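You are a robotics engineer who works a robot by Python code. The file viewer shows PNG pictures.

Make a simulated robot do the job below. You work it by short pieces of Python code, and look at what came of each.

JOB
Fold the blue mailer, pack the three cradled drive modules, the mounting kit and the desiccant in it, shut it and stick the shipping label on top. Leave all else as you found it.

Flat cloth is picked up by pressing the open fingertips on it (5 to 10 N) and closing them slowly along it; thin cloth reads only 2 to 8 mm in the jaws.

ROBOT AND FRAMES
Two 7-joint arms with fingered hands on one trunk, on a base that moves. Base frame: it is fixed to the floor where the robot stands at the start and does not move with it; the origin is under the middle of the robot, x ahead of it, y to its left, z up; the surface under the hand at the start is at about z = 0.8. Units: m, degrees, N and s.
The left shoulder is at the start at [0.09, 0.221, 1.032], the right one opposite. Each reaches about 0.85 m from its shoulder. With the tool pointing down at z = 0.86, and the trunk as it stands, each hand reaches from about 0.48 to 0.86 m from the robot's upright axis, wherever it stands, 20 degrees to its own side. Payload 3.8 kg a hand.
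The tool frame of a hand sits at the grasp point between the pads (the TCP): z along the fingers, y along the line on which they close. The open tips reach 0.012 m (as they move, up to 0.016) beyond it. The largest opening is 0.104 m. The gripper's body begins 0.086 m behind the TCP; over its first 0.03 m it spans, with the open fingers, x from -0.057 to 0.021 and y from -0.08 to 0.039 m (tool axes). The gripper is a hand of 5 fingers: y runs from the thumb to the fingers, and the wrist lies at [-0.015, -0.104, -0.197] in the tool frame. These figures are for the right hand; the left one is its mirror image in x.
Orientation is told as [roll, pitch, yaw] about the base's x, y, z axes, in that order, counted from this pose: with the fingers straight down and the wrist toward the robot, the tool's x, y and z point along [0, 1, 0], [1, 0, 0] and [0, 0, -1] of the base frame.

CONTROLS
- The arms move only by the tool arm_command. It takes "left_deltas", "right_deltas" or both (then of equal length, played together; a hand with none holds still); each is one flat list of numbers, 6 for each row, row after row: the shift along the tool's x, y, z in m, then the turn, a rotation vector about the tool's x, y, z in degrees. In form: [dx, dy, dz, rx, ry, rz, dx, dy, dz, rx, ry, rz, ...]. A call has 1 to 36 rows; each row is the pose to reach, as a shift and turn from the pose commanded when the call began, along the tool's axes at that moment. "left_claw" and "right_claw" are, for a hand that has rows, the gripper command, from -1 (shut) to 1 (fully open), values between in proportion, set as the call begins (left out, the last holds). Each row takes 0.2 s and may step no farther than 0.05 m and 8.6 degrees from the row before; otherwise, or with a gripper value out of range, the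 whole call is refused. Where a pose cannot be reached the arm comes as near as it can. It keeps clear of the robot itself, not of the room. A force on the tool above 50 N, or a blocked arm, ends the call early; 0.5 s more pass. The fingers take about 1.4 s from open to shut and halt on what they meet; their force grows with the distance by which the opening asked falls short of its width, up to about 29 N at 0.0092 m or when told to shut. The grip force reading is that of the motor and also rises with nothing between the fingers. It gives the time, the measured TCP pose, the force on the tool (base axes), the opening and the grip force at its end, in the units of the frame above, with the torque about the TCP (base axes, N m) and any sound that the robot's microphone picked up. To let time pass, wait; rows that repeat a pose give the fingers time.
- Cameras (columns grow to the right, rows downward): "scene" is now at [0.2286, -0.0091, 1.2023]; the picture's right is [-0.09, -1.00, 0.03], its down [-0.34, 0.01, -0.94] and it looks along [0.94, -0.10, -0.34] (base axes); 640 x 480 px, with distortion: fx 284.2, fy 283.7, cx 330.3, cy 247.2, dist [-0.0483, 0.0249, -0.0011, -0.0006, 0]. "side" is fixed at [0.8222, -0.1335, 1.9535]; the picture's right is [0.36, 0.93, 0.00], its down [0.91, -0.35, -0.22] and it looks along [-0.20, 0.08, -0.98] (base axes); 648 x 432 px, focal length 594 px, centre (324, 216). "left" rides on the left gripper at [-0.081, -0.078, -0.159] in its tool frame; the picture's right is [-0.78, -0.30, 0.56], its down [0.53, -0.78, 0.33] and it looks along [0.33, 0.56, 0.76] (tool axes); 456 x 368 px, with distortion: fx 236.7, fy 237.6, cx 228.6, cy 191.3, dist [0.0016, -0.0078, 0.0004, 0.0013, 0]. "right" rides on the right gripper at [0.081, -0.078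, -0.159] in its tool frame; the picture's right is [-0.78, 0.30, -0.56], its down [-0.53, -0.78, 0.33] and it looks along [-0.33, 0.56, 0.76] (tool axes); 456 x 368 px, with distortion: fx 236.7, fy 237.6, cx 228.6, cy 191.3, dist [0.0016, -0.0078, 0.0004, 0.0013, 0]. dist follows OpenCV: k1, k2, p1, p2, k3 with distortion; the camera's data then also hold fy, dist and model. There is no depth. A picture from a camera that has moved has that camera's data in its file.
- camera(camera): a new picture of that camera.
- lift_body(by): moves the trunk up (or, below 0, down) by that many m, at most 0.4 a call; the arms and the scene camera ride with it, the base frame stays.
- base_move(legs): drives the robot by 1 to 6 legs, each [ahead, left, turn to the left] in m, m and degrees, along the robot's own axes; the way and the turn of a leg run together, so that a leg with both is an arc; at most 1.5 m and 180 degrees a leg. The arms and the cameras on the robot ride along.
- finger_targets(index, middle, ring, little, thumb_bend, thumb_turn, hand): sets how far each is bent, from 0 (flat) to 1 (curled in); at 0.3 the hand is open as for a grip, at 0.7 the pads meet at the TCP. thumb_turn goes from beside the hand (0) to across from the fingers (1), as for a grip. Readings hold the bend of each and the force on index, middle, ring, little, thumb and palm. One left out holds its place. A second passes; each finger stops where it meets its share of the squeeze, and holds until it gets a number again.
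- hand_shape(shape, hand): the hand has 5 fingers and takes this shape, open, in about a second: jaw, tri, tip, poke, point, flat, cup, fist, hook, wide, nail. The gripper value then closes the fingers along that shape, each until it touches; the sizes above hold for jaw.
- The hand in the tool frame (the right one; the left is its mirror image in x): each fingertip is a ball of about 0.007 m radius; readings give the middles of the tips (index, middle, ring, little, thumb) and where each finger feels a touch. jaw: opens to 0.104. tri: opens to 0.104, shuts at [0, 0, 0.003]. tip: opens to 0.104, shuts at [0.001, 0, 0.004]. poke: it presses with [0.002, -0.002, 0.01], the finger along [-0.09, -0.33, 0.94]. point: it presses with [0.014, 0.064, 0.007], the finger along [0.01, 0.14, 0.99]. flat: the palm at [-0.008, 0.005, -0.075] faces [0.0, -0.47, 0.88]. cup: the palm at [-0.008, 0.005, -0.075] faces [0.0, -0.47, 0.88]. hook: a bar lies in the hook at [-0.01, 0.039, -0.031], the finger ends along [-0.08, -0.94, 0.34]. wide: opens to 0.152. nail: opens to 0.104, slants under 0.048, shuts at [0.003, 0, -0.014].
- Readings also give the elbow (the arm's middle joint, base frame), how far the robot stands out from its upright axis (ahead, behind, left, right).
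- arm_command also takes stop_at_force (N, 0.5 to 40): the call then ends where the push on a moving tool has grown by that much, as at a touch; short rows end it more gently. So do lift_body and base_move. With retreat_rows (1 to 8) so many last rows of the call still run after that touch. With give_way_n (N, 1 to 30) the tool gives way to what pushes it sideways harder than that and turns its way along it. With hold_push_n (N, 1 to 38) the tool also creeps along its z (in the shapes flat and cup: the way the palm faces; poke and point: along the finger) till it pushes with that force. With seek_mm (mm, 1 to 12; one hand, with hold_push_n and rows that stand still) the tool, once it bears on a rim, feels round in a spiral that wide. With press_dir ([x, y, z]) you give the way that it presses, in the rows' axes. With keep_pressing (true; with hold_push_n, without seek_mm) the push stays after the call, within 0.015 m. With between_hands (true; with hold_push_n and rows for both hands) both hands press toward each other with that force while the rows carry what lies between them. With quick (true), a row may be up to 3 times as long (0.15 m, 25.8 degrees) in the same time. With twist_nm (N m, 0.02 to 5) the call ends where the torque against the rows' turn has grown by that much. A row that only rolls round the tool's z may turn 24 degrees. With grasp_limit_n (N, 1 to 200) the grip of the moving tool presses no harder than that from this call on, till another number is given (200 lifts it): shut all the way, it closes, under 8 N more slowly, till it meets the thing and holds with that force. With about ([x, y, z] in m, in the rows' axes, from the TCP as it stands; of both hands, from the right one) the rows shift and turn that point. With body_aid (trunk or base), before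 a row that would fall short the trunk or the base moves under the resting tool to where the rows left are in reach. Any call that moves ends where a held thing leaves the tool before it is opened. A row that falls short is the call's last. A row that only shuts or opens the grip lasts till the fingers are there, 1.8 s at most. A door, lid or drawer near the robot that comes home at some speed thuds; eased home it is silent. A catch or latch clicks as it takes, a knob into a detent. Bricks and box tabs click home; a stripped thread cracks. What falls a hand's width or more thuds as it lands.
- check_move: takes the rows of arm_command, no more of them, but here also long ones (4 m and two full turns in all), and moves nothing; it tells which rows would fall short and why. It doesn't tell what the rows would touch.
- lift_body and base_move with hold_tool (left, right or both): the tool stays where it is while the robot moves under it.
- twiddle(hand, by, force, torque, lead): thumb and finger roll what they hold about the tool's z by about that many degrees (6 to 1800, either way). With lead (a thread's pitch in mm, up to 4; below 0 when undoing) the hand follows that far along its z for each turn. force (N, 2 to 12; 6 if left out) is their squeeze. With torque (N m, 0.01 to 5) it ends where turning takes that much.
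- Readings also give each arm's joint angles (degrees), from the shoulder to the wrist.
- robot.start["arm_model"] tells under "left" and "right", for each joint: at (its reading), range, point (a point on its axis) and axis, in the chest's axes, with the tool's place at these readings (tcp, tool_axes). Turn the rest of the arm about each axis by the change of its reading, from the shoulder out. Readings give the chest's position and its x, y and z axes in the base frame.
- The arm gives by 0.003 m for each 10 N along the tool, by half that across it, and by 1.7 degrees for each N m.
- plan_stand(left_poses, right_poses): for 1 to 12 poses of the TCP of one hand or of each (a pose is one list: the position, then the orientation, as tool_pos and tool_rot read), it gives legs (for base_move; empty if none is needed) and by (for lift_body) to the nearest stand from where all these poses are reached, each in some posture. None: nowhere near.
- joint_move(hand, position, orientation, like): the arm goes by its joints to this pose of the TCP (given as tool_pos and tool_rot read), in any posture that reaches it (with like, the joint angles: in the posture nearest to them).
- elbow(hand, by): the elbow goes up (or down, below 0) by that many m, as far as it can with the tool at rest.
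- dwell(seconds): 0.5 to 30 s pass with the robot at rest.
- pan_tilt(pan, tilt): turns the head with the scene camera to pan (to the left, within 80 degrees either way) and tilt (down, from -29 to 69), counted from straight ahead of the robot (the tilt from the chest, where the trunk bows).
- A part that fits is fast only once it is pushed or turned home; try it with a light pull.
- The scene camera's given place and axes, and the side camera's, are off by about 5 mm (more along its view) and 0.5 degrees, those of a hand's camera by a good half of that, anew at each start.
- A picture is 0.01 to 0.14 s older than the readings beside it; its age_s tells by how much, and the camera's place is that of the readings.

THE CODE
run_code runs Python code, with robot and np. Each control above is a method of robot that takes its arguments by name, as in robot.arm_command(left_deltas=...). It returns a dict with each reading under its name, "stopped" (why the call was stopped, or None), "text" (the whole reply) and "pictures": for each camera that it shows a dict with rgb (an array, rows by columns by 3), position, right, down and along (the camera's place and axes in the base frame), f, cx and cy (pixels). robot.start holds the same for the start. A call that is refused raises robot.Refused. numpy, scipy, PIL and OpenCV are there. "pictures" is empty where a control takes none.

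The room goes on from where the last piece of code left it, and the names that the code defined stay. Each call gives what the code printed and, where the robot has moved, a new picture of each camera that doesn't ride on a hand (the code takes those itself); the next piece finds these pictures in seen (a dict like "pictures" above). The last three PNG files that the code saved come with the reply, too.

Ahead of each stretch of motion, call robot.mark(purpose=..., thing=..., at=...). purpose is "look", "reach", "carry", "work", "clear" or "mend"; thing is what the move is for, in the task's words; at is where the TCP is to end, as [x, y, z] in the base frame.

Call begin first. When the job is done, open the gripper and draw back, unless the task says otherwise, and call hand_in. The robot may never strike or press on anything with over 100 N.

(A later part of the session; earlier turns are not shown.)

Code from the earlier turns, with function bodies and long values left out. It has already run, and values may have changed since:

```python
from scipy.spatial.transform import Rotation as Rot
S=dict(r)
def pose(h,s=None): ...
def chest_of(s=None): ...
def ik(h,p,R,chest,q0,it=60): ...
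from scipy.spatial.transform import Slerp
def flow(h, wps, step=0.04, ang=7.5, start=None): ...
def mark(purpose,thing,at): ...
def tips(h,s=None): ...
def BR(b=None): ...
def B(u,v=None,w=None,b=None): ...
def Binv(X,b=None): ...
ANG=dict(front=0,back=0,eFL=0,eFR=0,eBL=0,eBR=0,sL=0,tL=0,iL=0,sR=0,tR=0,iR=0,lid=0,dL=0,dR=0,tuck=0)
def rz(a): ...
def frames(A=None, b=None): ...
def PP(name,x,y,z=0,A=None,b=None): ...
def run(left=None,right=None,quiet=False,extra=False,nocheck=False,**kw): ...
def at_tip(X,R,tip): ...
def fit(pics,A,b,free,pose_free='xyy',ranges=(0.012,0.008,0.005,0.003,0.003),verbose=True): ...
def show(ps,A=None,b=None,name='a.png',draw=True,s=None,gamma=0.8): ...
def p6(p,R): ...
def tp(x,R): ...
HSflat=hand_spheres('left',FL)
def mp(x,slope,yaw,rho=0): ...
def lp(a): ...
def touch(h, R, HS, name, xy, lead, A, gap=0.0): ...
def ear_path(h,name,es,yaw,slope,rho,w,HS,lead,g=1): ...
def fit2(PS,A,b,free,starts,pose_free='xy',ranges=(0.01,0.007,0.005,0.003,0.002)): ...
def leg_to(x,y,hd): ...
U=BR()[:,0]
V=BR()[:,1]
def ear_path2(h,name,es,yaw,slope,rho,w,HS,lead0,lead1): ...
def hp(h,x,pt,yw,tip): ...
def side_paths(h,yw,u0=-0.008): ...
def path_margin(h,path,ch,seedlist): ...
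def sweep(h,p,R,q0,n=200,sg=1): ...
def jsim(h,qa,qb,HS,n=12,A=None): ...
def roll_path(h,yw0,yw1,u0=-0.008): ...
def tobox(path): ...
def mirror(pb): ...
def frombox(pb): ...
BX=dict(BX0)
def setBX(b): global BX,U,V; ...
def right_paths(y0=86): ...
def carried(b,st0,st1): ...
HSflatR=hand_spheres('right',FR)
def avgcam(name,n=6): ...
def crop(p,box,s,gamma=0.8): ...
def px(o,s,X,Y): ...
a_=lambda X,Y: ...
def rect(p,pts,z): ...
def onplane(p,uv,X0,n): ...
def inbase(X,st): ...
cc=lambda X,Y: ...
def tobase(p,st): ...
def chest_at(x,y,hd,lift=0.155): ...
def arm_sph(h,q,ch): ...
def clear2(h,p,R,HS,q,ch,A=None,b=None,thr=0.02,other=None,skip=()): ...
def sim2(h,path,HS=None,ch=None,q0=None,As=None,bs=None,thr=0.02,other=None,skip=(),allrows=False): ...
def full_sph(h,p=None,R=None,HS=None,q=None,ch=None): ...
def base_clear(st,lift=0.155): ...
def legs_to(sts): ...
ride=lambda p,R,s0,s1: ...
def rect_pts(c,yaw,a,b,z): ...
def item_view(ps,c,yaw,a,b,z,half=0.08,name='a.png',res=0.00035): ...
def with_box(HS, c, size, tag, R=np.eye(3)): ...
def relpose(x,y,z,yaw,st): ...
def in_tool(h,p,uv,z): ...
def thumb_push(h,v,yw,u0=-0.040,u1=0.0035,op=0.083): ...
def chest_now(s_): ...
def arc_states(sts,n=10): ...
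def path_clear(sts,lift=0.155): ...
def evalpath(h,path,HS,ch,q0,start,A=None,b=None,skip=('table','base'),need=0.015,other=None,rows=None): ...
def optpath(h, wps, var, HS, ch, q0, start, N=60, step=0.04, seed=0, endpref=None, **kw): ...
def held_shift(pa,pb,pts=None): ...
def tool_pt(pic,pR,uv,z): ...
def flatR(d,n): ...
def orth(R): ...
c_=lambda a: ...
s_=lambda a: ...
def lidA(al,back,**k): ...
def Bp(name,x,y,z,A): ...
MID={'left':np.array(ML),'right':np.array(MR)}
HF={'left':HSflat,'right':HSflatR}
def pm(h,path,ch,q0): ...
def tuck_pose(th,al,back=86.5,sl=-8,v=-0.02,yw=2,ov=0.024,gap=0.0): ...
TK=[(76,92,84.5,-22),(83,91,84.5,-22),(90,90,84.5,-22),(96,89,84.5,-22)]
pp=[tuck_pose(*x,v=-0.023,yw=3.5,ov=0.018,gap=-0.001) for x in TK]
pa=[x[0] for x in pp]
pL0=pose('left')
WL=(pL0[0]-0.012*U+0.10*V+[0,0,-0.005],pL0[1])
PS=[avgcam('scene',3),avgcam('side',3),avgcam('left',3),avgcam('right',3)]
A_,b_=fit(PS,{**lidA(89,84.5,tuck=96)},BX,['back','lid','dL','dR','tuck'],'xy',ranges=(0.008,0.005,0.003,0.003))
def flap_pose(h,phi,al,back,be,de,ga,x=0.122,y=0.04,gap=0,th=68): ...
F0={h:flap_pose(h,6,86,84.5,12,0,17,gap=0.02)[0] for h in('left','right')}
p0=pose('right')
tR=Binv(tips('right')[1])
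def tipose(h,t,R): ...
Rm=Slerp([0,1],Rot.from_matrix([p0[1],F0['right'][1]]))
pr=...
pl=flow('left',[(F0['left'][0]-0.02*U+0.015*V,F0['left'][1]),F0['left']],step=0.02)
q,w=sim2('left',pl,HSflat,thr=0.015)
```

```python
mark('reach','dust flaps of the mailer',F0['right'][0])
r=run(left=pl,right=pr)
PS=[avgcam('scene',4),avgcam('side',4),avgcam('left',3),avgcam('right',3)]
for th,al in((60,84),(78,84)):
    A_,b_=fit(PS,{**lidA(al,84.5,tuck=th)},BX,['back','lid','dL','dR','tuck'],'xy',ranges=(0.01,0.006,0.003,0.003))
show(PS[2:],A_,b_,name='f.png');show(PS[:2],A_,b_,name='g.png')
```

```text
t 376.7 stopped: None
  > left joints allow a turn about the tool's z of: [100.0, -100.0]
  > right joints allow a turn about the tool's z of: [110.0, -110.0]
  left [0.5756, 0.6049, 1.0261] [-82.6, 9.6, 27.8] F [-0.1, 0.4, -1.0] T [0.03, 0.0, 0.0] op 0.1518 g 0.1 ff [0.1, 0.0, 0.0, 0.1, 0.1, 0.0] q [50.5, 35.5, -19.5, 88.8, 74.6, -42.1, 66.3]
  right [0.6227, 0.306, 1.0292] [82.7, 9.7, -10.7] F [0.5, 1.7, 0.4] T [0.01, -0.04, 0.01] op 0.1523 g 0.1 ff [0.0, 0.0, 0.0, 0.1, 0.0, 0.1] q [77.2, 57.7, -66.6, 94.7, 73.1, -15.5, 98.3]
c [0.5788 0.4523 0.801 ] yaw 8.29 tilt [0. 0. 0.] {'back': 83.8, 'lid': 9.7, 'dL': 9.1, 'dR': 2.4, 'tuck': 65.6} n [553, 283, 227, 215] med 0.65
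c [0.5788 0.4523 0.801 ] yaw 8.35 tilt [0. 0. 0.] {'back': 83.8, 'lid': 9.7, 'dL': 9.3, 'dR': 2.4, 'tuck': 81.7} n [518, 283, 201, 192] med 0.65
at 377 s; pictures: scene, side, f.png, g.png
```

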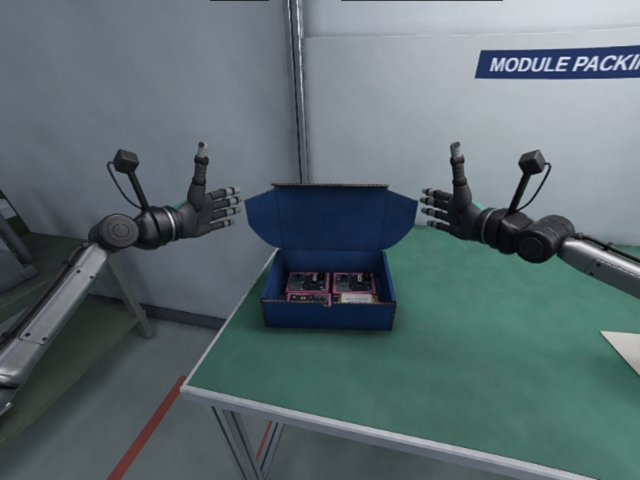

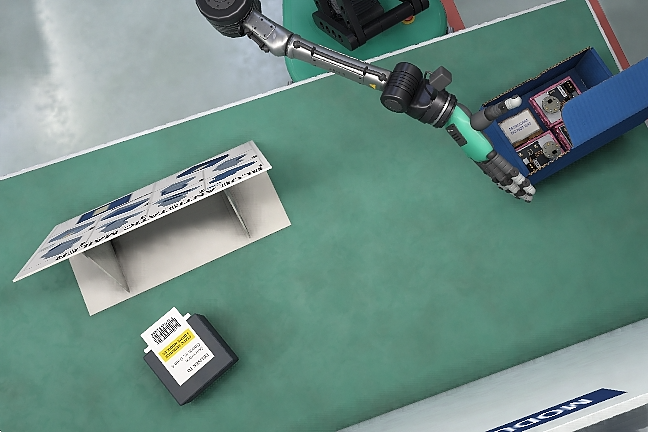

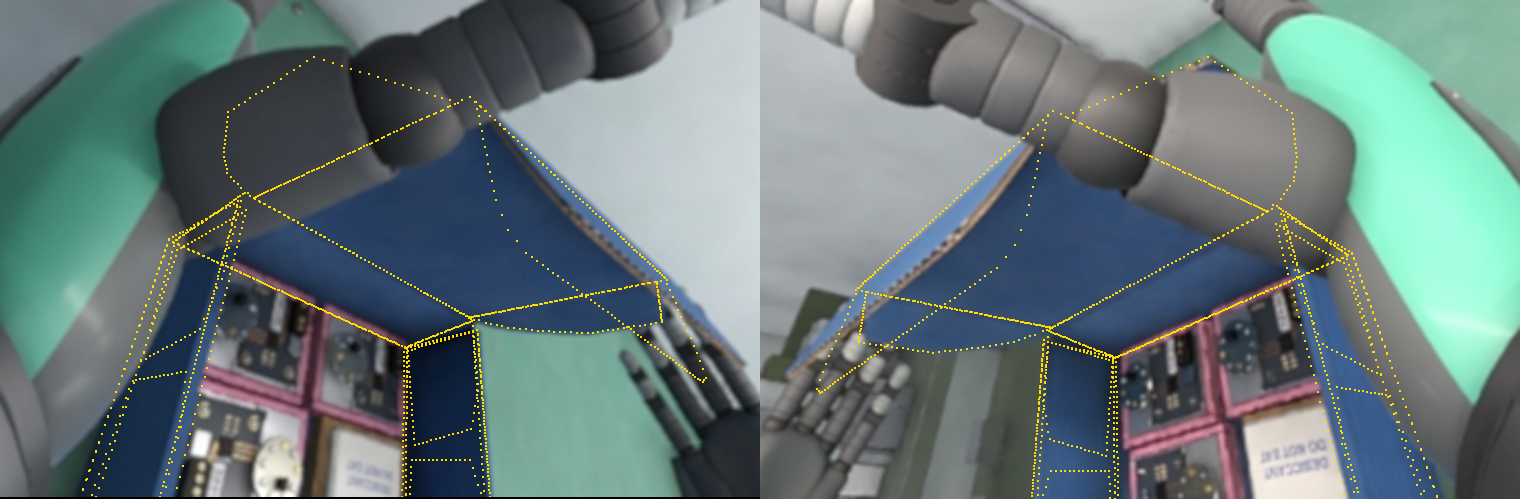

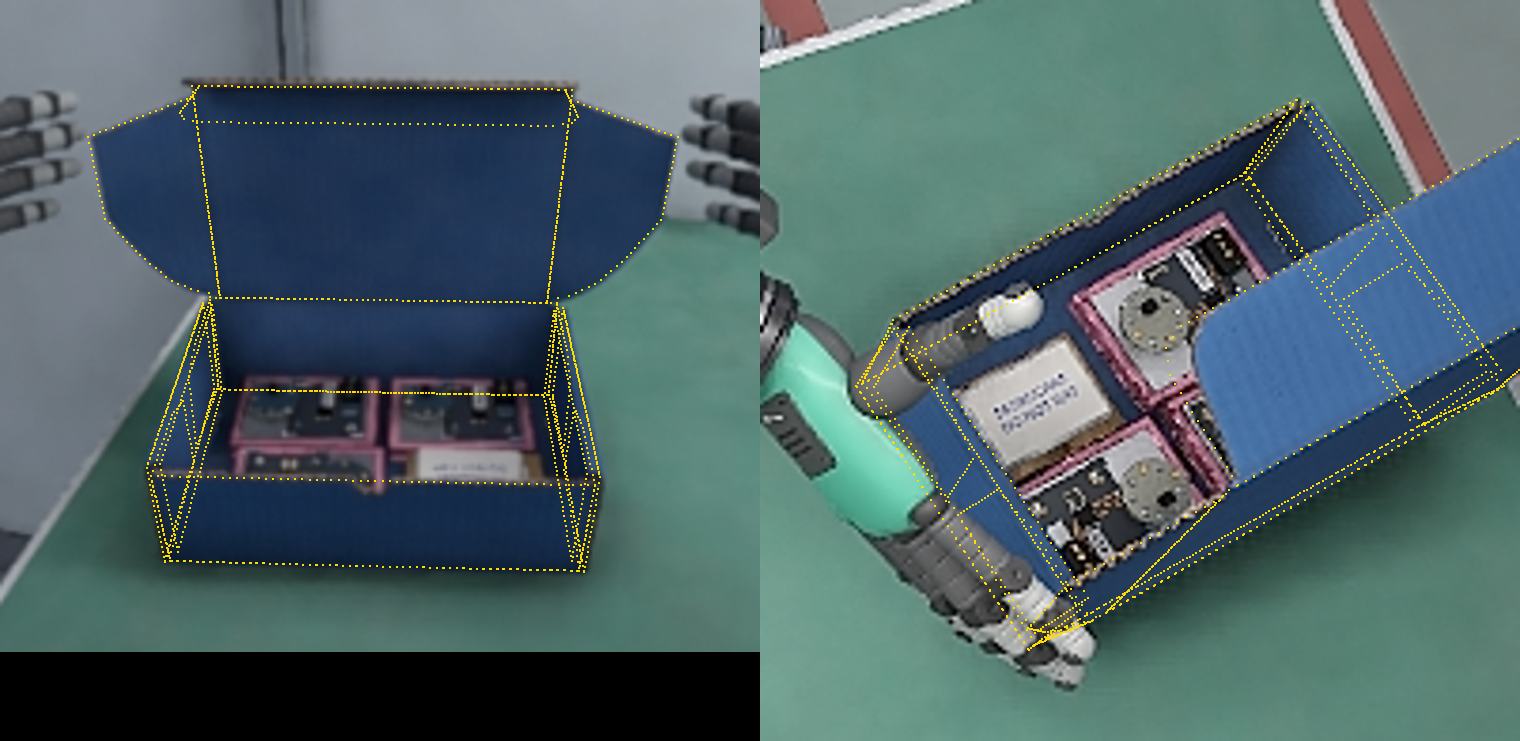

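```python
setBX(b_);ANG.update({'back':83.8,'lid':9.7,'dL':9.2,'dR':2.4,'tuck':65})
K1={'left':[(9,86.5,0.008),(9,86.5,-0.001),(10,81,-0.002),(13,76.5,-0.0025),(20,75.5,-0.0025),(27,75.5,-0.0025),(34,76,-0.0025)],
    'right':[(2.5,86.5,0.008),(2.5,86.5,-0.001),(7,81,-0.002),(13,76.5,-0.0025),(21,75.5,-0.003),(29,75.5,-0.003),(36,76,-0.003)]}
P1={h:[flap_pose(h,f,al,84.5,12,0,15,gap=g,th=65)[0] for f,al,g in K1[h]] for h in K1}
mark('work','dust flaps of the mailer',P1['right'][-1][0])
r=run(left=P1['left'],right=P1['right'])
for h in('left','right'):print(S[h+'_finger forces'],S[h+'_touch'],BR().T@S[h+'_contact_force'])
PS=[avgcam('scene',4),avgcam('side',4),avgcam('left',3),avgcam('right',3)]
for f,al in((15,70),(32,76)):
    A_,b_=fit(PS,{**lidA(al,84.5,dL=f,dR=f)},BX,['back','lid','dL','dR','tuck'],'xy',ranges=(0.01,0.006,0.003,0.003))
show(PS[2:],A_,b_,name='f.png');show(PS[:2],A_,b_,name='g.png')
```

```text
t 378.6 stopped: None
  > left joints allow a turn about the tool's z of: [20.0, -150.0]
  > right joints allow a turn about the tool's z of: [150.0, -360.0]
  left [0.5239, 0.5612, 1.0164] [-82.9, 9.6, 29.9] F [0.5, 3.3, 0.5] T [0.16, -0.05, 0.16] op 0.1518 g 1.0 ff [0.0, 0.3, 2.3, 0.1, 0.0, 0.0] q [39.5, 38.9, -18.6, 106.8, 59.5, -39.3, 84.5]
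  right [0.5587, 0.3312, 1.0142] [82.6, 9.6, -13.9] F [0.3, -3.0, -0.5] T [-0.14, 0.0, -0.16] op 0.1524 g 1.2 ff [0.1, 0.1, 2.6, 0.0, 0.0, 0.0] q [58.3, 58.3, -50.0, 112.4, 35.1, -25.9, 129.7]
[0.0, 0.3, 2.3, 0.1, 0.0, 0.0] [None, None, [0.0334, 0.0876, -0.0272], None, None] [0.9737 3.1925 0.5   ]
[0.1, 0.1, 2.6, 0.0, 0.0, 0.0] [None, None, [-0.0326, 0.086, -0.0277], None, None] [-0.1386 -3.0118 -0.5   ]
c [0.5801 0.4518 0.801 ] yaw 8.39 tilt [0. 0. 0.] {'back': 87.1, 'lid': 17.9, 'dL': 38.9, 'dR': 35.5, 'tuck': 74.5} n [502, 383, 234, 194] med 0.66
c [0.5801 0.4518 0.801 ] yaw 8.39 tilt [0. 0. 0.] {'back': 87.2, 'lid': 17.7, 'dL': 39.0, 'dR': 35.5, 'tuck': 64.4} n [538, 381, 261, 221] med 0.67
at 379 s; pictures: scene, side, f.png, g.png
```

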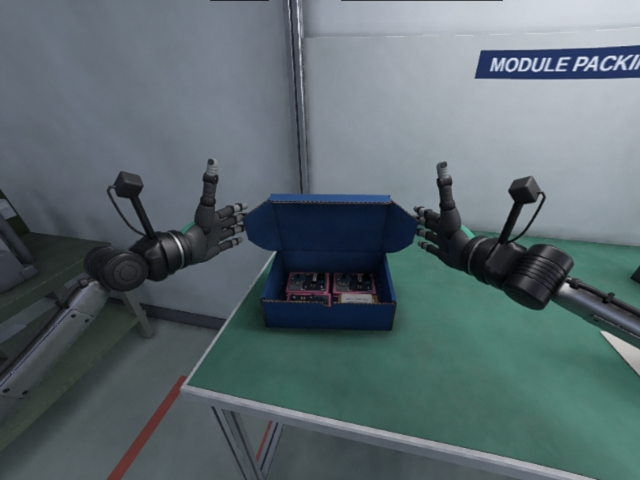

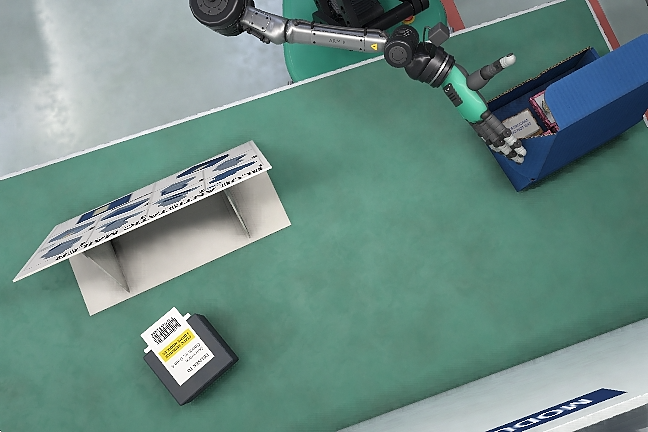

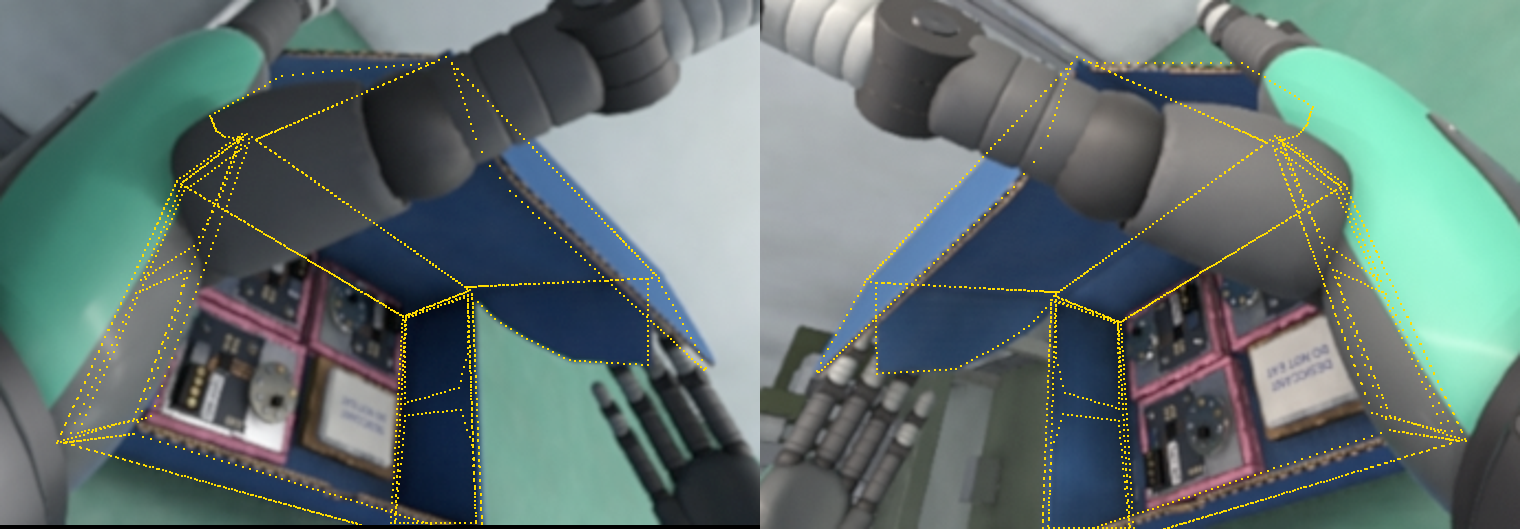

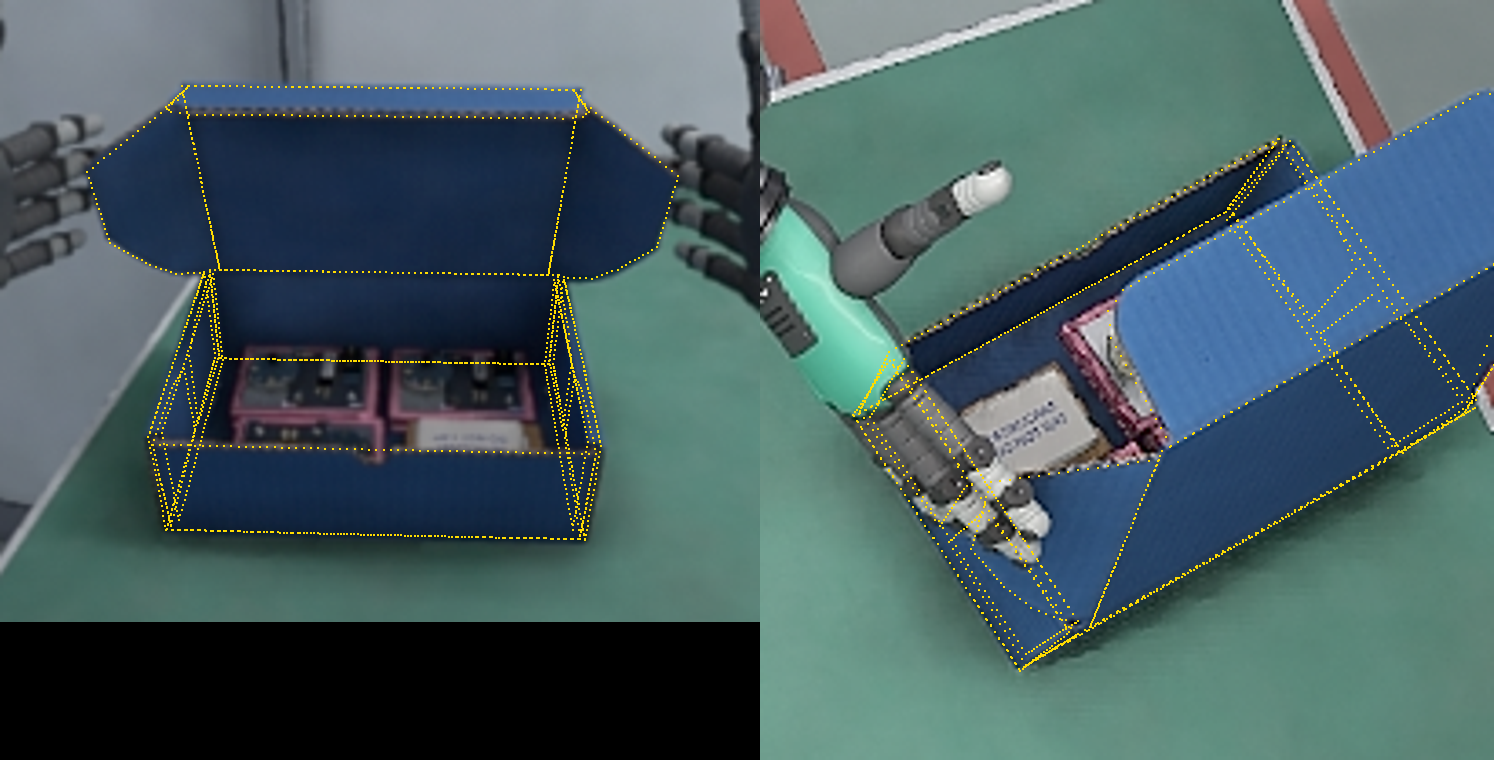

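```python
setBX(b_);ANG.update({k:A_[k] for k in('back','lid','dL','dR')})
IDX={'left':np.array(S['left_fingertips'][0]),'right':np.array(S['right_fingertips'][0])};print(IDX)
PRG={h:np.array(S[h+'_touch'][2]) for h in('left','right')}
def on_flap(h,X,A):
    F=frames(A)['dL' if h=='left' else 'dR'];l=F[:3,:3].T@(X-F[:3,3]);return np.array([abs(l[1]),l[0],l[2]])
for h in PRG: p_,R_=pose(h);print(h,on_flap(h,p_+R_@PRG[h],ANG))
def handR(h,be,de,ep):
    g=1 if h=='left' else -1;d0=np.array([c_(be),0,-s_(be)]);e0=np.array([s_(be),0,c_(be)]);n0=np.array([0,-g,0.])
    d=d0*c_(de)+n0*s_(de);n1=n0*c_(de)-d0*s_(de);n=n1*c_(ep)-e0*s_(ep);return orth(flatR(d,n))
def edge_pose(h,phi,al,back,be,de,ep,xr,pre=0.001):
    g=1 if h=='left' else -1;A=lidA(al,back,dL=phi,dR=phi);R=handR(h,be,de,ep)
    return (PP('dL' if g>0 else 'dR',0.069,-g*xr,-0.001,A)-g*pre*V-R@PRG[h],R),A
def face_pose(h,phi,al,back,be,de,ep,x,y,pre=0.001):
    g=1 if h=='left' else -1;A=lidA(al,back,dL=phi,dR=phi);R=handR(h,be,de,ep)
    return (PP('dL' if g>0 else 'dR',y,-g*x,-0.0085,A)-g*pre*V-R@IDX[h],R),A
K2=[(45,76,87,17,14,4),(53,77,87,23,14,6),(61,78,87,29,13,8),(69,78,87,35,12,9),(77,78,87,41,11,11)]
for h in PRG:
    for k in K2:
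        (p_,R_),A=edge_pose(h,*k,0.107)
        print(h,k[0],[on_flap(h,p_+R_@np.array(t),A).round(4).tolist() for t in S[h+'_fingertips'][:4]])
```

```text
{'left': array([-0.012 ,  0.0958, -0.0236]), 'right': array([ 0.0121,  0.097 , -0.0256])}
left [ 0.1052  0.0684 -0.0073]
right [ 0.1047  0.0702 -0.0021]
left 45 [[0.1417, 0.0444, -0.0194], [0.1171, 0.0472, -0.0204], [0.1029, 0.0619, -0.0074], [0.0961, 0.0898, 0.0081]]
left 53 [[0.1391, 0.0391, -0.0161], [0.1147, 0.0437, -0.017], [0.1022, 0.0614, -0.0061], [0.0981, 0.0918, 0.0049]]
left 61 [[0.1362, 0.0345, -0.0117], [0.1123, 0.0411, -0.0131], [0.1015, 0.0611, -0.0049], [0.1002, 0.0931, 0.0015]]
left 69 [[0.1323, 0.0306, -0.0072], [0.1091, 0.0393, -0.0092], [0.1007, 0.0613, -0.0037], [0.1027, 0.0938, -0.0017]]
left 77 [[0.1282, 0.0277, -0.0009], [0.1061, 0.0383, -0.0045], [0.0999, 0.0616, -0.0026], [0.1053, 0.0936, -0.0056]]
right 45 [[0.1402, 0.0451, -0.0222], [0.1156, 0.0464, -0.0198], [0.1021, 0.0603, -0.0063], [0.0939, 0.0887, 0.0077]]
right 53 [[0.1376, 0.0395, -0.0189], [0.1132, 0.0431, -0.0162], [0.1013, 0.06, -0.0047], [0.0957, 0.0908, 0.0048]]
right 61 [[0.1346, 0.0346, -0.0146], [0.1108, 0.0407, -0.0123], [0.1005, 0.0601, -0.0033], [0.0978, 0.0923, 0.0016]]
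right 69 [[0.1307, 0.0304, -0.01], [0.1076, 0.0392, -0.0083], [0.0997, 0.0606, -0.002], [0.1003, 0.0933, -0.0016]]
right 77 [[0.1266, 0.0272, -0.0037], [0.1046, 0.0385, -0.0036], [0.0988, 0.0613, -0.0008], [0.1029, 0.0935, -0.0054]]
at 379 s; pictures: none, as the robot has not moved
```

```python
K2=[(43,76,87,16,13,3),(50,77,87,21,11,3),(57,78,87,26,9,3),(64,78,87,31,7,3),(71,78,87,36,5,4),(78,78,87,41,4,6)]
for h in PRG:
    for k in K2[3:]:
        (p_,R_),A=edge_pose(h,*k,0.105)
        print(h,k[0],[on_flap(h,p_+R_@np.array(t),A).round(4).tolist() for t in S[h+'_fingertips'][:3]])
K3=[(84,78,87,45,6,11),(90,77,87,48,9,15),(95,75,87,50,11,18)]
K4=[(96,69,87.5,52,12,19),(97,63,88,54,12,19),(97,57,88,56,12,19),(98,51,88.5,58,12,19),(98,45,88.5,60,12,19),(99,39,88.5,61,12,19),(99,34,88.5,62,12,19)]
XI,YI=0.1245,0.027
def flap_plan(h):
    return [edge_pose(h,*k,0.105) for k in K2]+[face_pose(h,*k,XI,YI) for k in K3+K4]
FP={h:flap_plan(h) for h in PRG};ch=chest_of()
q=S['right_joint angles'];oth=[]
for (p_,R_),A in FP['right']:
    q,e=ik('right',p_,R_,ch,q);oth.append(full_sph('right',p_,R_,HSflatR,q))
for h in PRG:
    q,_=sim2(h,[x[0] for x in FP[h]],HF[h],As=[x[1] for x in FP[h]],thr=0.012,other=oth if h=='left' else None,allrows=True);print(q.round())
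    P_=[pose(h)]+[x[0] for x in FP[h]];print([(round(np.linalg.norm(a[0]-b[0]),3),round(np.degrees(Rot.from_matrix(a[1].T@b[1]).magnitude()),1)) for a,b in zip(P_,P_[1:])])
```

```text
left 64 [[0.1323, 0.0343, -0.015], [0.1088, 0.0421, -0.0154], [0.0991, 0.0619, -0.0054]]
left 71 [[0.129, 0.0306, -0.011], [0.1062, 0.0404, -0.0124], [0.0985, 0.062, -0.0046]]
left 78 [[0.1255, 0.0276, -0.0052], [0.1037, 0.0391, -0.0083], [0.0979, 0.0622, -0.0038]]
right 64 [[0.1308, 0.0347, -0.0178], [0.1072, 0.0417, -0.0146], [0.0981, 0.0607, -0.0039]]
right 71 [[0.1274, 0.0308, -0.0138], [0.1047, 0.0403, -0.0115], [0.0974, 0.0612, -0.003]]
right 78 [[0.124, 0.0276, -0.0081], [0.1022, 0.0393, -0.0075], [0.0968, 0.0617, -0.002]]
l 0 [0.523 0.552 1.019] e0 j4:35 el [0.05 0.75 0.91] ring3-dL:-4
l 1 [0.526 0.544 1.023] e0 j4:35 el [0.07 0.74 0.91] ring3-dL:-4
l 2 [0.531 0.535 1.027] e0 j4:35 el [0.09 0.74 0.92] ring3-dL:-4
l 3 [0.535 0.526 1.029] e0 j4:37 el [0.1  0.73 0.93] ring3-dL:-4
l 4 [0.54  0.516 1.029] e0 j4:39 el [0.12 0.72 0.94] ring3-dL:-4
l 5 [0.543 0.507 1.028] e0 j6:36 el [0.14 0.72 0.96] middle2-dL:-5
l 6 [0.539 0.51  1.029] e0 j6:32 el [0.15 0.72 0.97] index3-dL:0
l 7 [0.532 0.512 1.03 ] e0 j6:30 el [0.15 0.72 0.98] index3-dL:1
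l 8 [0.525 0.513 1.029] e0 j6:28 el [0.15 0.72 0.98] index3-dL:1
l 9 [0.512 0.512 1.025] e0 j6:26 el [0.15 0.72 0.98] index3-dL:1
l 10 [0.502 0.51  1.02 ] e0 j6:24 el [0.15 0.72 0.97] index3-dL:1
l 11 [0.494 0.509 1.013] e0 j6:23 el [0.14 0.73 0.97] index3-dL:1
l 12 [0.486 0.508 1.006] e0 j6:22 el [0.14 0.73 0.97] index3-dL:1
l 13 [0.48  0.507 0.997] e0 j6:21 el [0.14 0.73 0.97] index3-dL:1
l 14 [0.475 0.505 0.987] e0 j6:21 el [0.13 0.73 0.96] index3-dL:1
l 15 [0.471 0.505 0.978] e0 j6:21 el [0.13 0.73 0.96] index3-dL:1
[ 61.  31. -28.  99.  67. -94. 102.]
[(np.float64(0.01), np.float64(4.0)), (np.float64(0.01), np.float64(5.4)), (np.float64(0.01), np.float64(5.4)), (np.float64(0.01), np.float64(5.4)), (np.float64(0.011), np.float64(5.4)), (np.float64(0.01), np.float64(5.3)), (np.float64(0.005), np.float64(6.4)), (np.float64(0.008), np.float64(5.6)), (np.float64(0.007), np.float64(3.9)), (np.float64(0.013), np.float64(2.3)), (np.float64(0.011), np.float64(2.0)), (np.float64(0.011), np.float64(2.0)), (np.float64(0.011), np.float64(2.0)), (np.float64(0.01), np.float64(2.0)), (np.float64(0.012), np.float64(1.0)), (np.float64(0.01), np.float64(1.0))]
r 0 [0.556 0.34  1.018] e0 j4:31 el [ 0.21 -0.08  1.  ] ring3-dR:-5
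r 1 [0.557 0.348 1.022] e0 j4:31 el [ 0.22 -0.07  1.  ] ring3-dR:-5
r 2 [0.558 0.358 1.025] e0 j4:32 el [ 0.24 -0.06  1.01] ring3-dR:-5
r 3 [0.56  0.367 1.027] e0 j4:34 el [ 0.25 -0.05  1.01] ring3-dR:-5
r 4 [0.561 0.378 1.027] e0 j4:37 el [ 0.27 -0.03  1.02] ring3-dR:-5
r 5 [0.562 0.388 1.026] e0 j4:41 el [ 0.28 -0.01  1.03] ring3-dR:-5
r 6 [0.557 0.387 1.028] e0 j4:44 el [ 0.28 -0.01  1.04] index3-dR:0
r 7 [0.551 0.383 1.03 ] e0 j6:43 el [ 0.28 -0.01  1.04] index3-dR:0
r 8 [0.544 0.38  1.029] e0 j6:42 el [ 0.28 -0.01  1.04] index3-dR:0
r 9 [0.532 0.376 1.025] e0 j6:41 el [ 0.28 -0.01  1.04] index3-dR:0
r 10 [0.521 0.375 1.019] e0 j6:40 el [ 0.28 -0.02  1.04] index3-dR:0
r 11 [0.513 0.374 1.013] e0 j6:39 el [ 0.28 -0.02  1.04] index3-dR:0
r 12 [0.505 0.373 1.005] e0 j6:38 el [ 0.27 -0.02  1.04] index3-dR:0
r 13 [0.499 0.372 0.997] e0 j6:38 el [ 0.27 -0.02  1.03] index3-dR:0
r 14 [0.493 0.372 0.987] e0 j6:38 el [ 0.27 -0.03  1.03] index3-dR:0
r 15 [0.49  0.372 0.978] e0 j6:38 el [ 0.27 -0.03  1.03] index3-dR:0
[ 77.  45. -53. 103.  79. -77. 115.]
[(np.float64(0.01), np.float64(3.7)), (np.float64(0.01), np.float64(5.4)), (np.float64(0.01), np.float64(5.4)), (np.float64(0.01), np.float64(5.4)), (np.float64(0.011), np.float64(5.4)), (np.float64(0.01), np.float64(5.3)), (np.float64(0.005), np.float64(6.4)), (np.float64(0.008), np.float64(5.6)), (np.float64(0.008), np.float64(3.9)), (np.float64(0.013), np.float64(2.3)), (np.float64(0.011), np.float64(2.0)), (np.float64(0.011), np.float64(2.0)), (np.float64(0.011), np.float64(2.0)), (np.float64(0.01), np.float64(2.0)), (np.float64(0.012), np.float64(1.0)), (np.float64(0.01), np.float64(1.0))]
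at 379 s; pictures: none, as the robot has not moved
```

```python
K3=[(80,78,87,41,5,7),(86,78,87,45,7,12),(91,77,87,48,9,15),(95,76,87,50,11,18)]
P2={h:[edge_pose(h,*k,0.105,pre=-0.001)[0] for k in K2[:5]]+[face_pose(h,*k,XI,YI)[0] for k in K3] for h in PRG}
mark('work','dust flaps of the mailer',P2['right'][-1][0])
r=run(left=P2['left'],right=P2['right'])
for h in('left','right'):print(S[h+'_finger forces'],S[h+'_touch'],BR().T@S[h+'_contact_force'])
PS=[avgcam('scene',4),avgcam('side',4),avgcam('left',3),avgcam('right',3)]
for f,al in((85,72),(95,76)):
    A_,b_=fit(PS,{**lidA(al,87,dL=f,dR=f)},BX,['back','lid','dL','dR','tuck'],'xy',ranges=(0.01,0.006,0.003,0.003))
for h in PRG: print(h,on_flap(h,tips(h)[0],A_))
show(PS[2:],A_,b_,name='f.png');show(PS[:2],A_,b_,name='g.png')
```

```text
t 380.9 stopped: None
  > left joints allow a turn about the tool's z of: [150.0, -80.0]
  > right joints allow a turn about the tool's z of: [100.0, -60.0]
  left [0.5285, 0.5152, 1.0313] [-53.3, 35.2, 37.1] F [-0.3, 5.2, 0.4] T [0.16, 0.0, 0.29] op 0.1524 g 1.7 ff [4.3, 0.0, 0.1, 0.1, 0.0, 0.0] q [69.0, 27.7, -28.7, 91.4, 60.7, -87.4, 96.5]
  right [0.5453, 0.3792, 1.0276] [53.1, 35.4, -19.8] F [1.4, -3.5, -0.4] T [-0.12, -0.03, -0.26] op 0.1519 g 1.6 ff [3.8, 0.0, 0.0, 0.1, 0.1, 0.0] q [82.7, 41.1, -53.8, 95.9, 73.0, -72.4, 110.6]
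[4.3, 0.0, 0.1, 0.1, 0.0, 0.0] [[-0.0111, 0.0938, -0.0196], None, None, None, None] [0.4619 5.1881 0.4   ]
[3.8, 0.0, 0.0, 0.1, 0.1, 0.0] [[0.0135, 0.0936, -0.0188], None, None, None, None] [ 0.8743 -3.6668 -0.4   ]
c [0.5778 0.4522 0.801 ] yaw 8.59 tilt [0. 0. 0.] {'back': 85.8, 'lid': 17.7, 'dL': 88.9, 'dR': 76.5, 'tuck': 76.7} n [489, 315, 152, 182] med 0.52
c [0.5778 0.4523 0.801 ] yaw 8.65 tilt [0. 0. 0.] {'back': 86.0, 'lid': 17.4, 'dL': 89.3, 'dR': 102.9, 'tuck': 66.5} n [545, 317, 170, 204] med 0.54
left [ 0.1244  0.0299 -0.0074]
right [ 0.1218  0.0316 -0.0095]
at 381 s; pictures: scene, side, f.png, g.png
```

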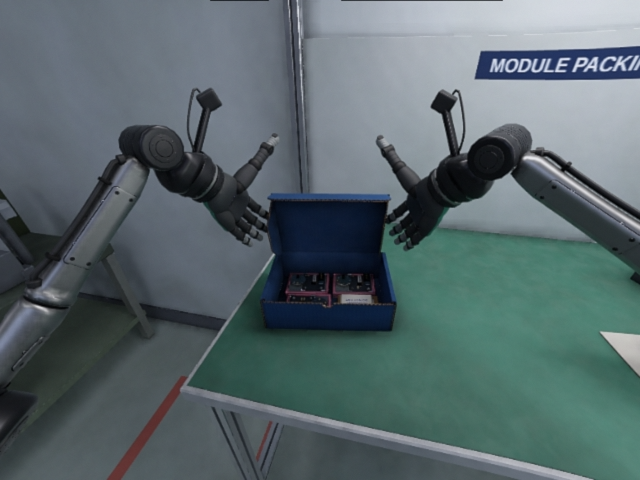

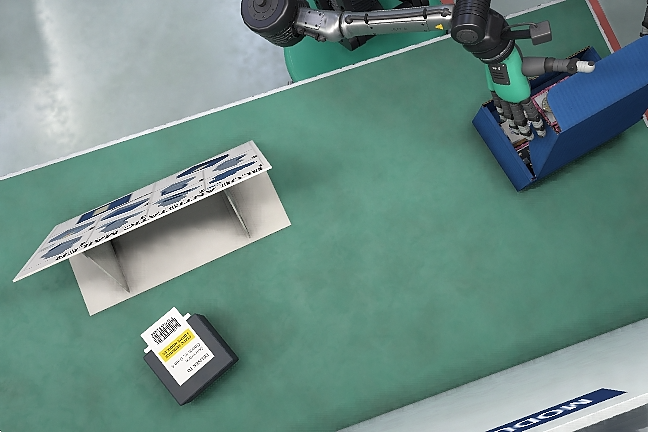

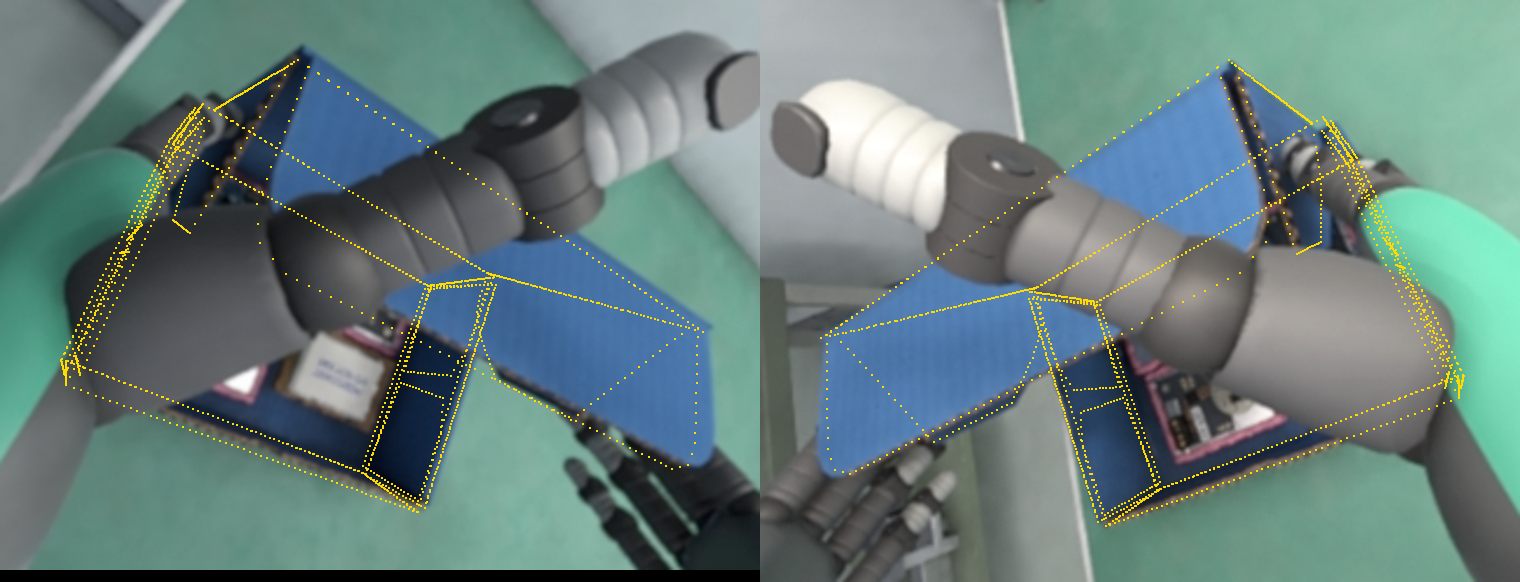

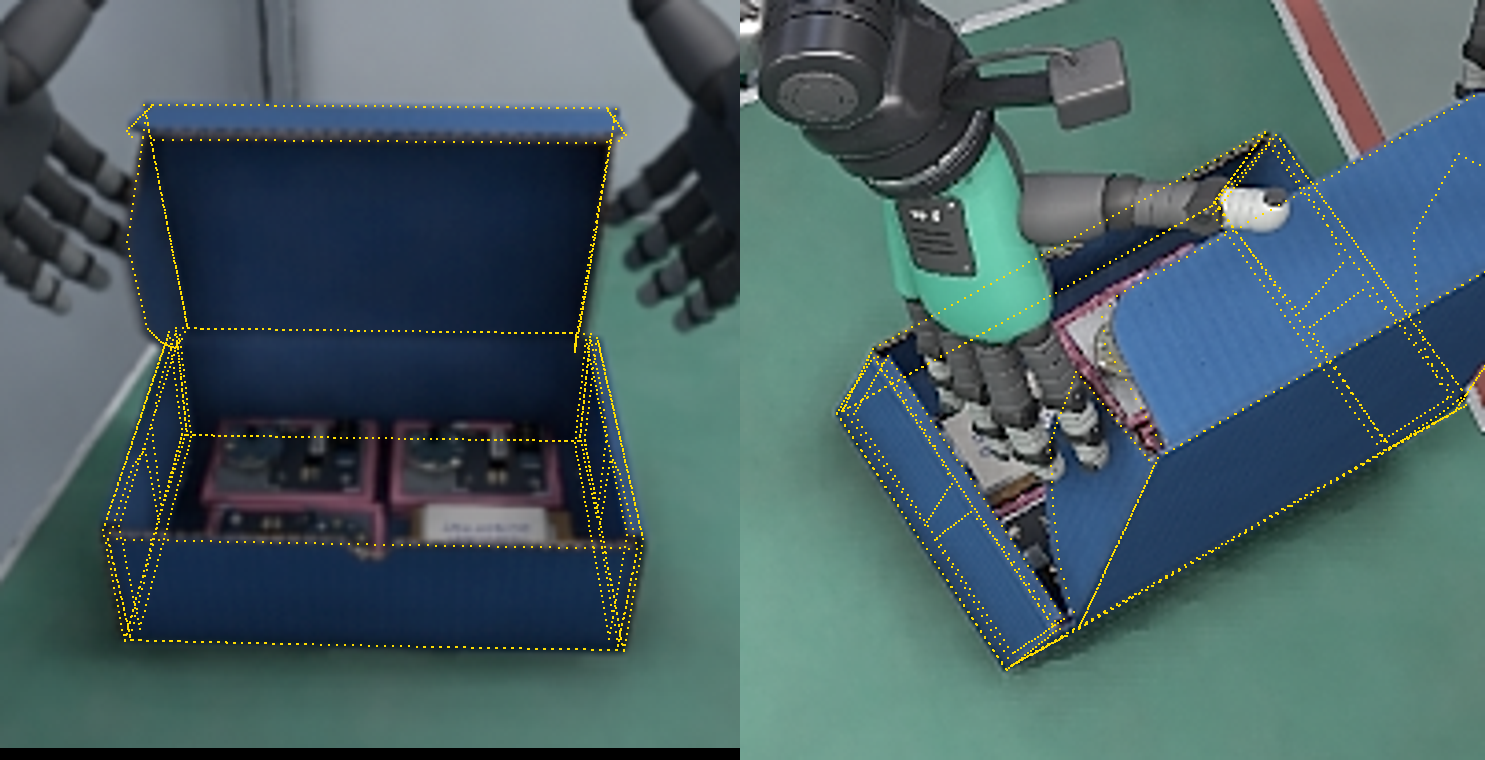

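```python
K4=[(95.5,70,87,52,12,19),(96,64,87,54,12,19),(96,58,87.5,56,12,19),(96,52,88,58,12,19),(96.5,46,88,60,12,19),(96.5,40,88,61,12,19),(97,35,88,62,12,19)]
P3={h:[face_pose(h,*k,XI,YI,pre=(0.003 if h=='left' else 0.0003))[0] for k in K4] for h in PRG}
mark('work','lid of the mailer',P3['right'][-1][0])
r=run(left=P3['left'],right=P3['right'])
for h in('left','right'):print(S[h+'_finger forces'],S[h+'_touch'],BR().T@S[h+'_contact_force'])
PS=[avgcam('scene',4),avgcam('side',4),avgcam('left',3),avgcam('right',3)]
for al in(50,36):
    A_,b_=fit(PS,{**lidA(al,87,dL=93,dR=100)},BX,['back','lid','dL','dR','tuck'],'xy',ranges=(0.01,0.006,0.003,0.003))
for h in PRG: print(h,on_flap(h,tips(h)[0],A_))
show(PS[2:],A_,b_,name='f.png');show(PS[:2],A_,b_,name='g.png')
```

```text
t 383.4 stopped: None
  > left joints allow a turn about the tool's z of: [180.0, -90.0]
  > right joints allow a turn about the tool's z of: [100.0, -70.0]
  left [0.473, 0.5025, 0.9797] [-46.2, 45.7, 39.7] F [-0.1, -0.5, -0.2] T [0.03, 0.0, 0.0] op 0.1515 g 0.0 ff [0.0, 0.1, 0.0, 0.0, 0.1, 0.1] q [62.2, 31.1, -28.6, 98.2, 67.3, -93.3, 101.8]
  right [0.4889, 0.3726, 0.982] [46.4, 45.5, -23.0] F [0.3, 0.2, 0.4] T [0.02, 0.01, -0.01] op 0.1521 g 0.1 ff [0.0, 0.1, 0.0, 0.1, 0.0, 0.0] q [78.4, 45.3, -54.8, 102.7, 79.8, -75.6, 115.6]
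[0.0, 0.1, 0.0, 0.0, 0.1, 0.1] [[-0.0111, 0.0938, -0.0196], None, None, None, None] [-0.1719 -0.4801 -0.2   ]
[0.0, 0.1, 0.0, 0.1, 0.0, 0.0] [[0.0135, 0.0936, -0.0188], None, None, None, None] [0.326  0.1541 0.4   ]
c [0.5779 0.4518 0.801 ] yaw 8.89 tilt [0. 0. 0.] {'back': 86.0, 'lid': 41.9, 'dL': 93.8, 'dR': 90.7, 'tuck': 71.9} n [258, 248, 145, 156] med 0.63
c [0.577  0.4518 0.801 ] yaw 8.77 tilt [0. 0. 0.] {'back': 85.1, 'lid': 63.3, 'dL': 98.9, 'dR': 95.7, 'tuck': 38.1} n [334, 226, 105, 103] med 0.49
left [ 0.129   0.0223 -0.0034]
right [ 0.1321  0.0218 -0.0028]
at 383 s; pictures: scene, side, f.png, g.png
```

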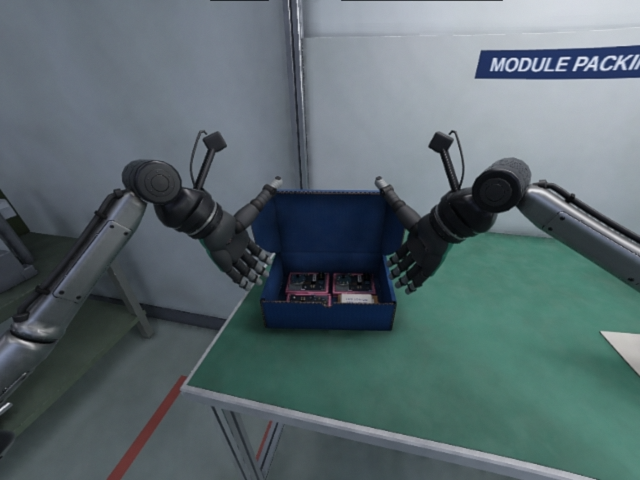

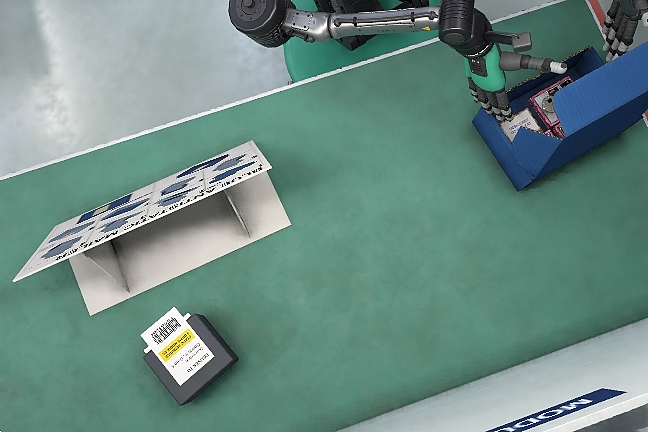

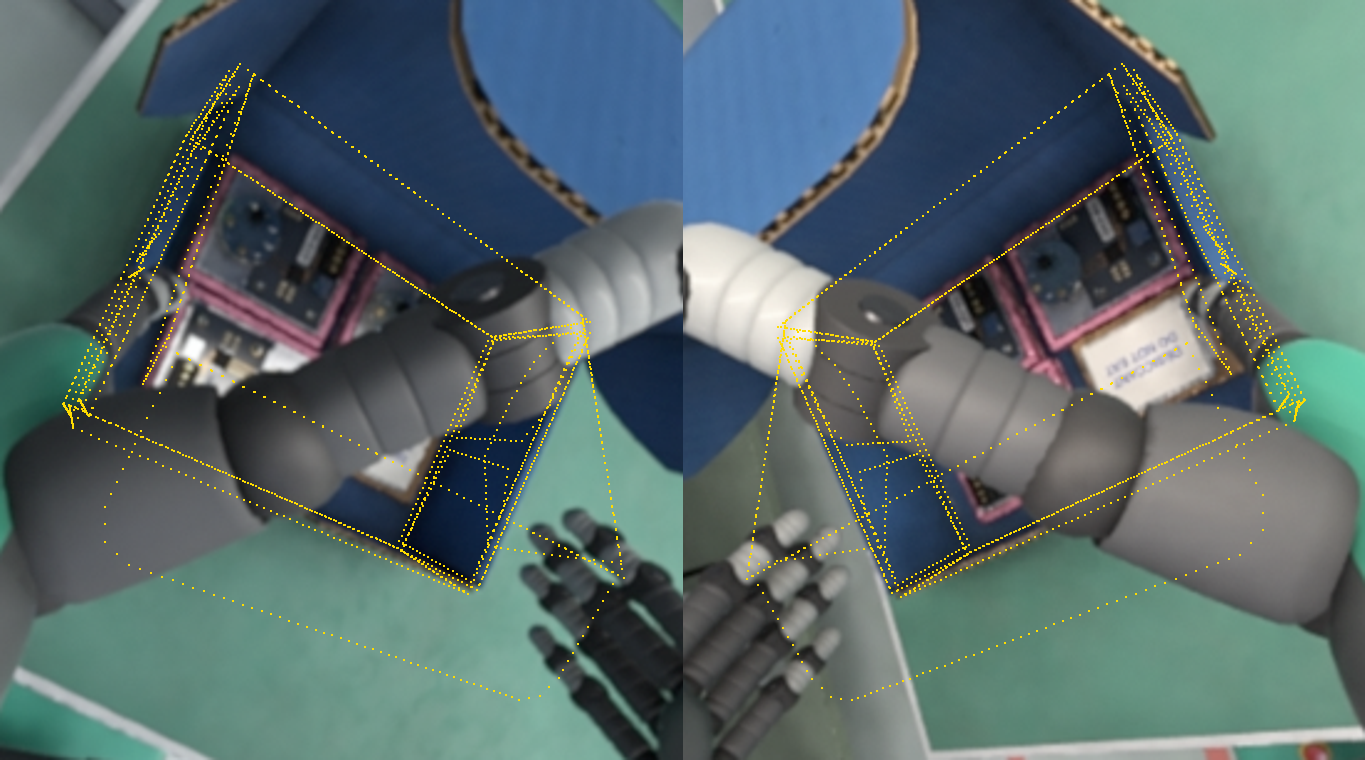

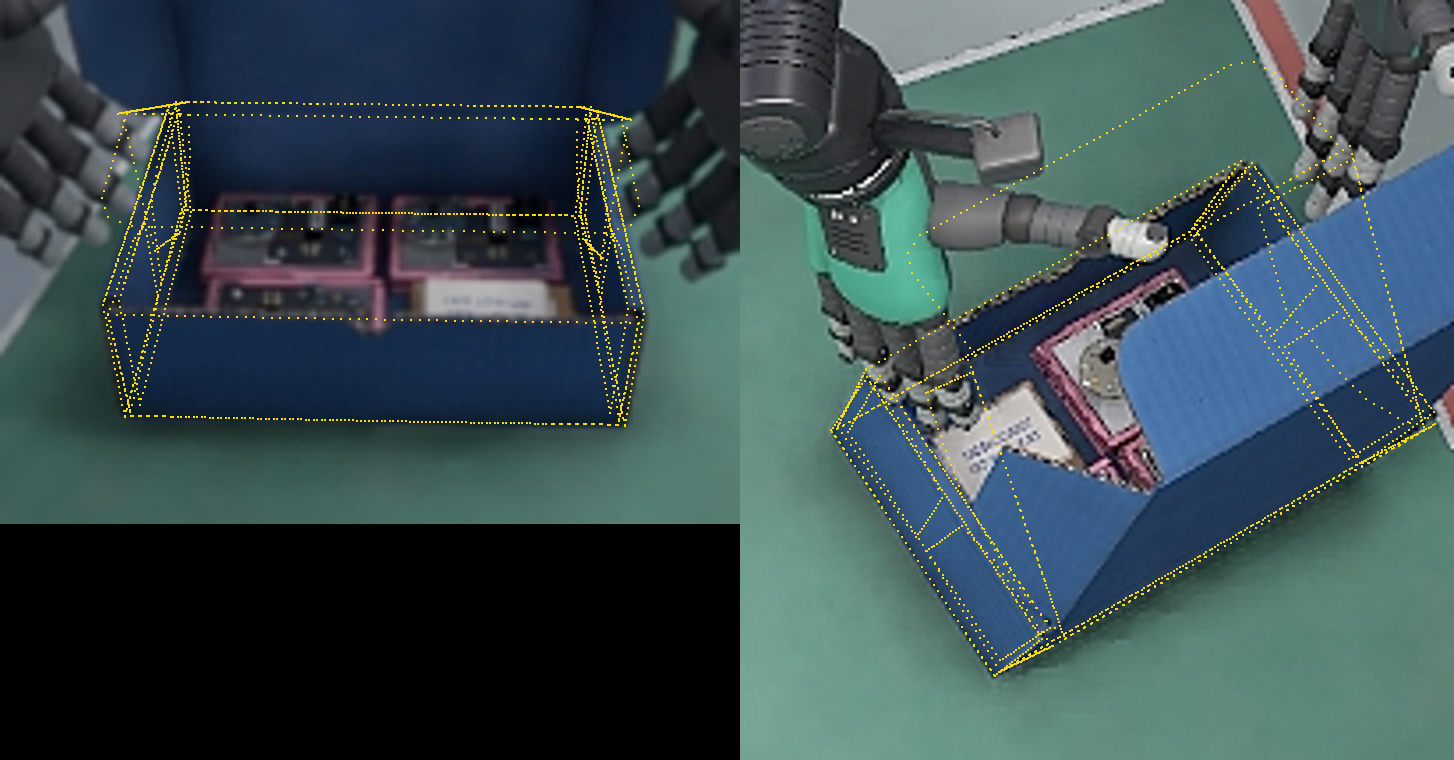

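```python
for al,f in((80,55),(76,66)):
    A_,b_=fit(PS,{**lidA(al,86,dL=f,dR=f+5,tuck=65)},BX,['back','lid','dL','dR','tuck'],'xy',ranges=(0.01,0.006,0.003,0.003))
show(PS[2:],A_,b_,name='f.png');show(PS[:2],A_,b_,name='g.png')
```

```text
c [0.5781 0.4519 0.801 ] yaw 8.89 tilt [0. 0. 0.] {'back': 86.3, 'lid': 13.7, 'dL': 59.4, 'dR': 67.0, 'tuck': 62.5} n [400, 342, 191, 175] med 0.68
c [0.5781 0.4518 0.801 ] yaw 8.72 tilt [0. 0. 0.] {'back': 86.1, 'lid': 13.9, 'dL': 71.5, 'dR': 67.0, 'tuck': 62.9} n [396, 344, 186, 174] med 0.65
at 383 s; pictures: f.png, g.png
```

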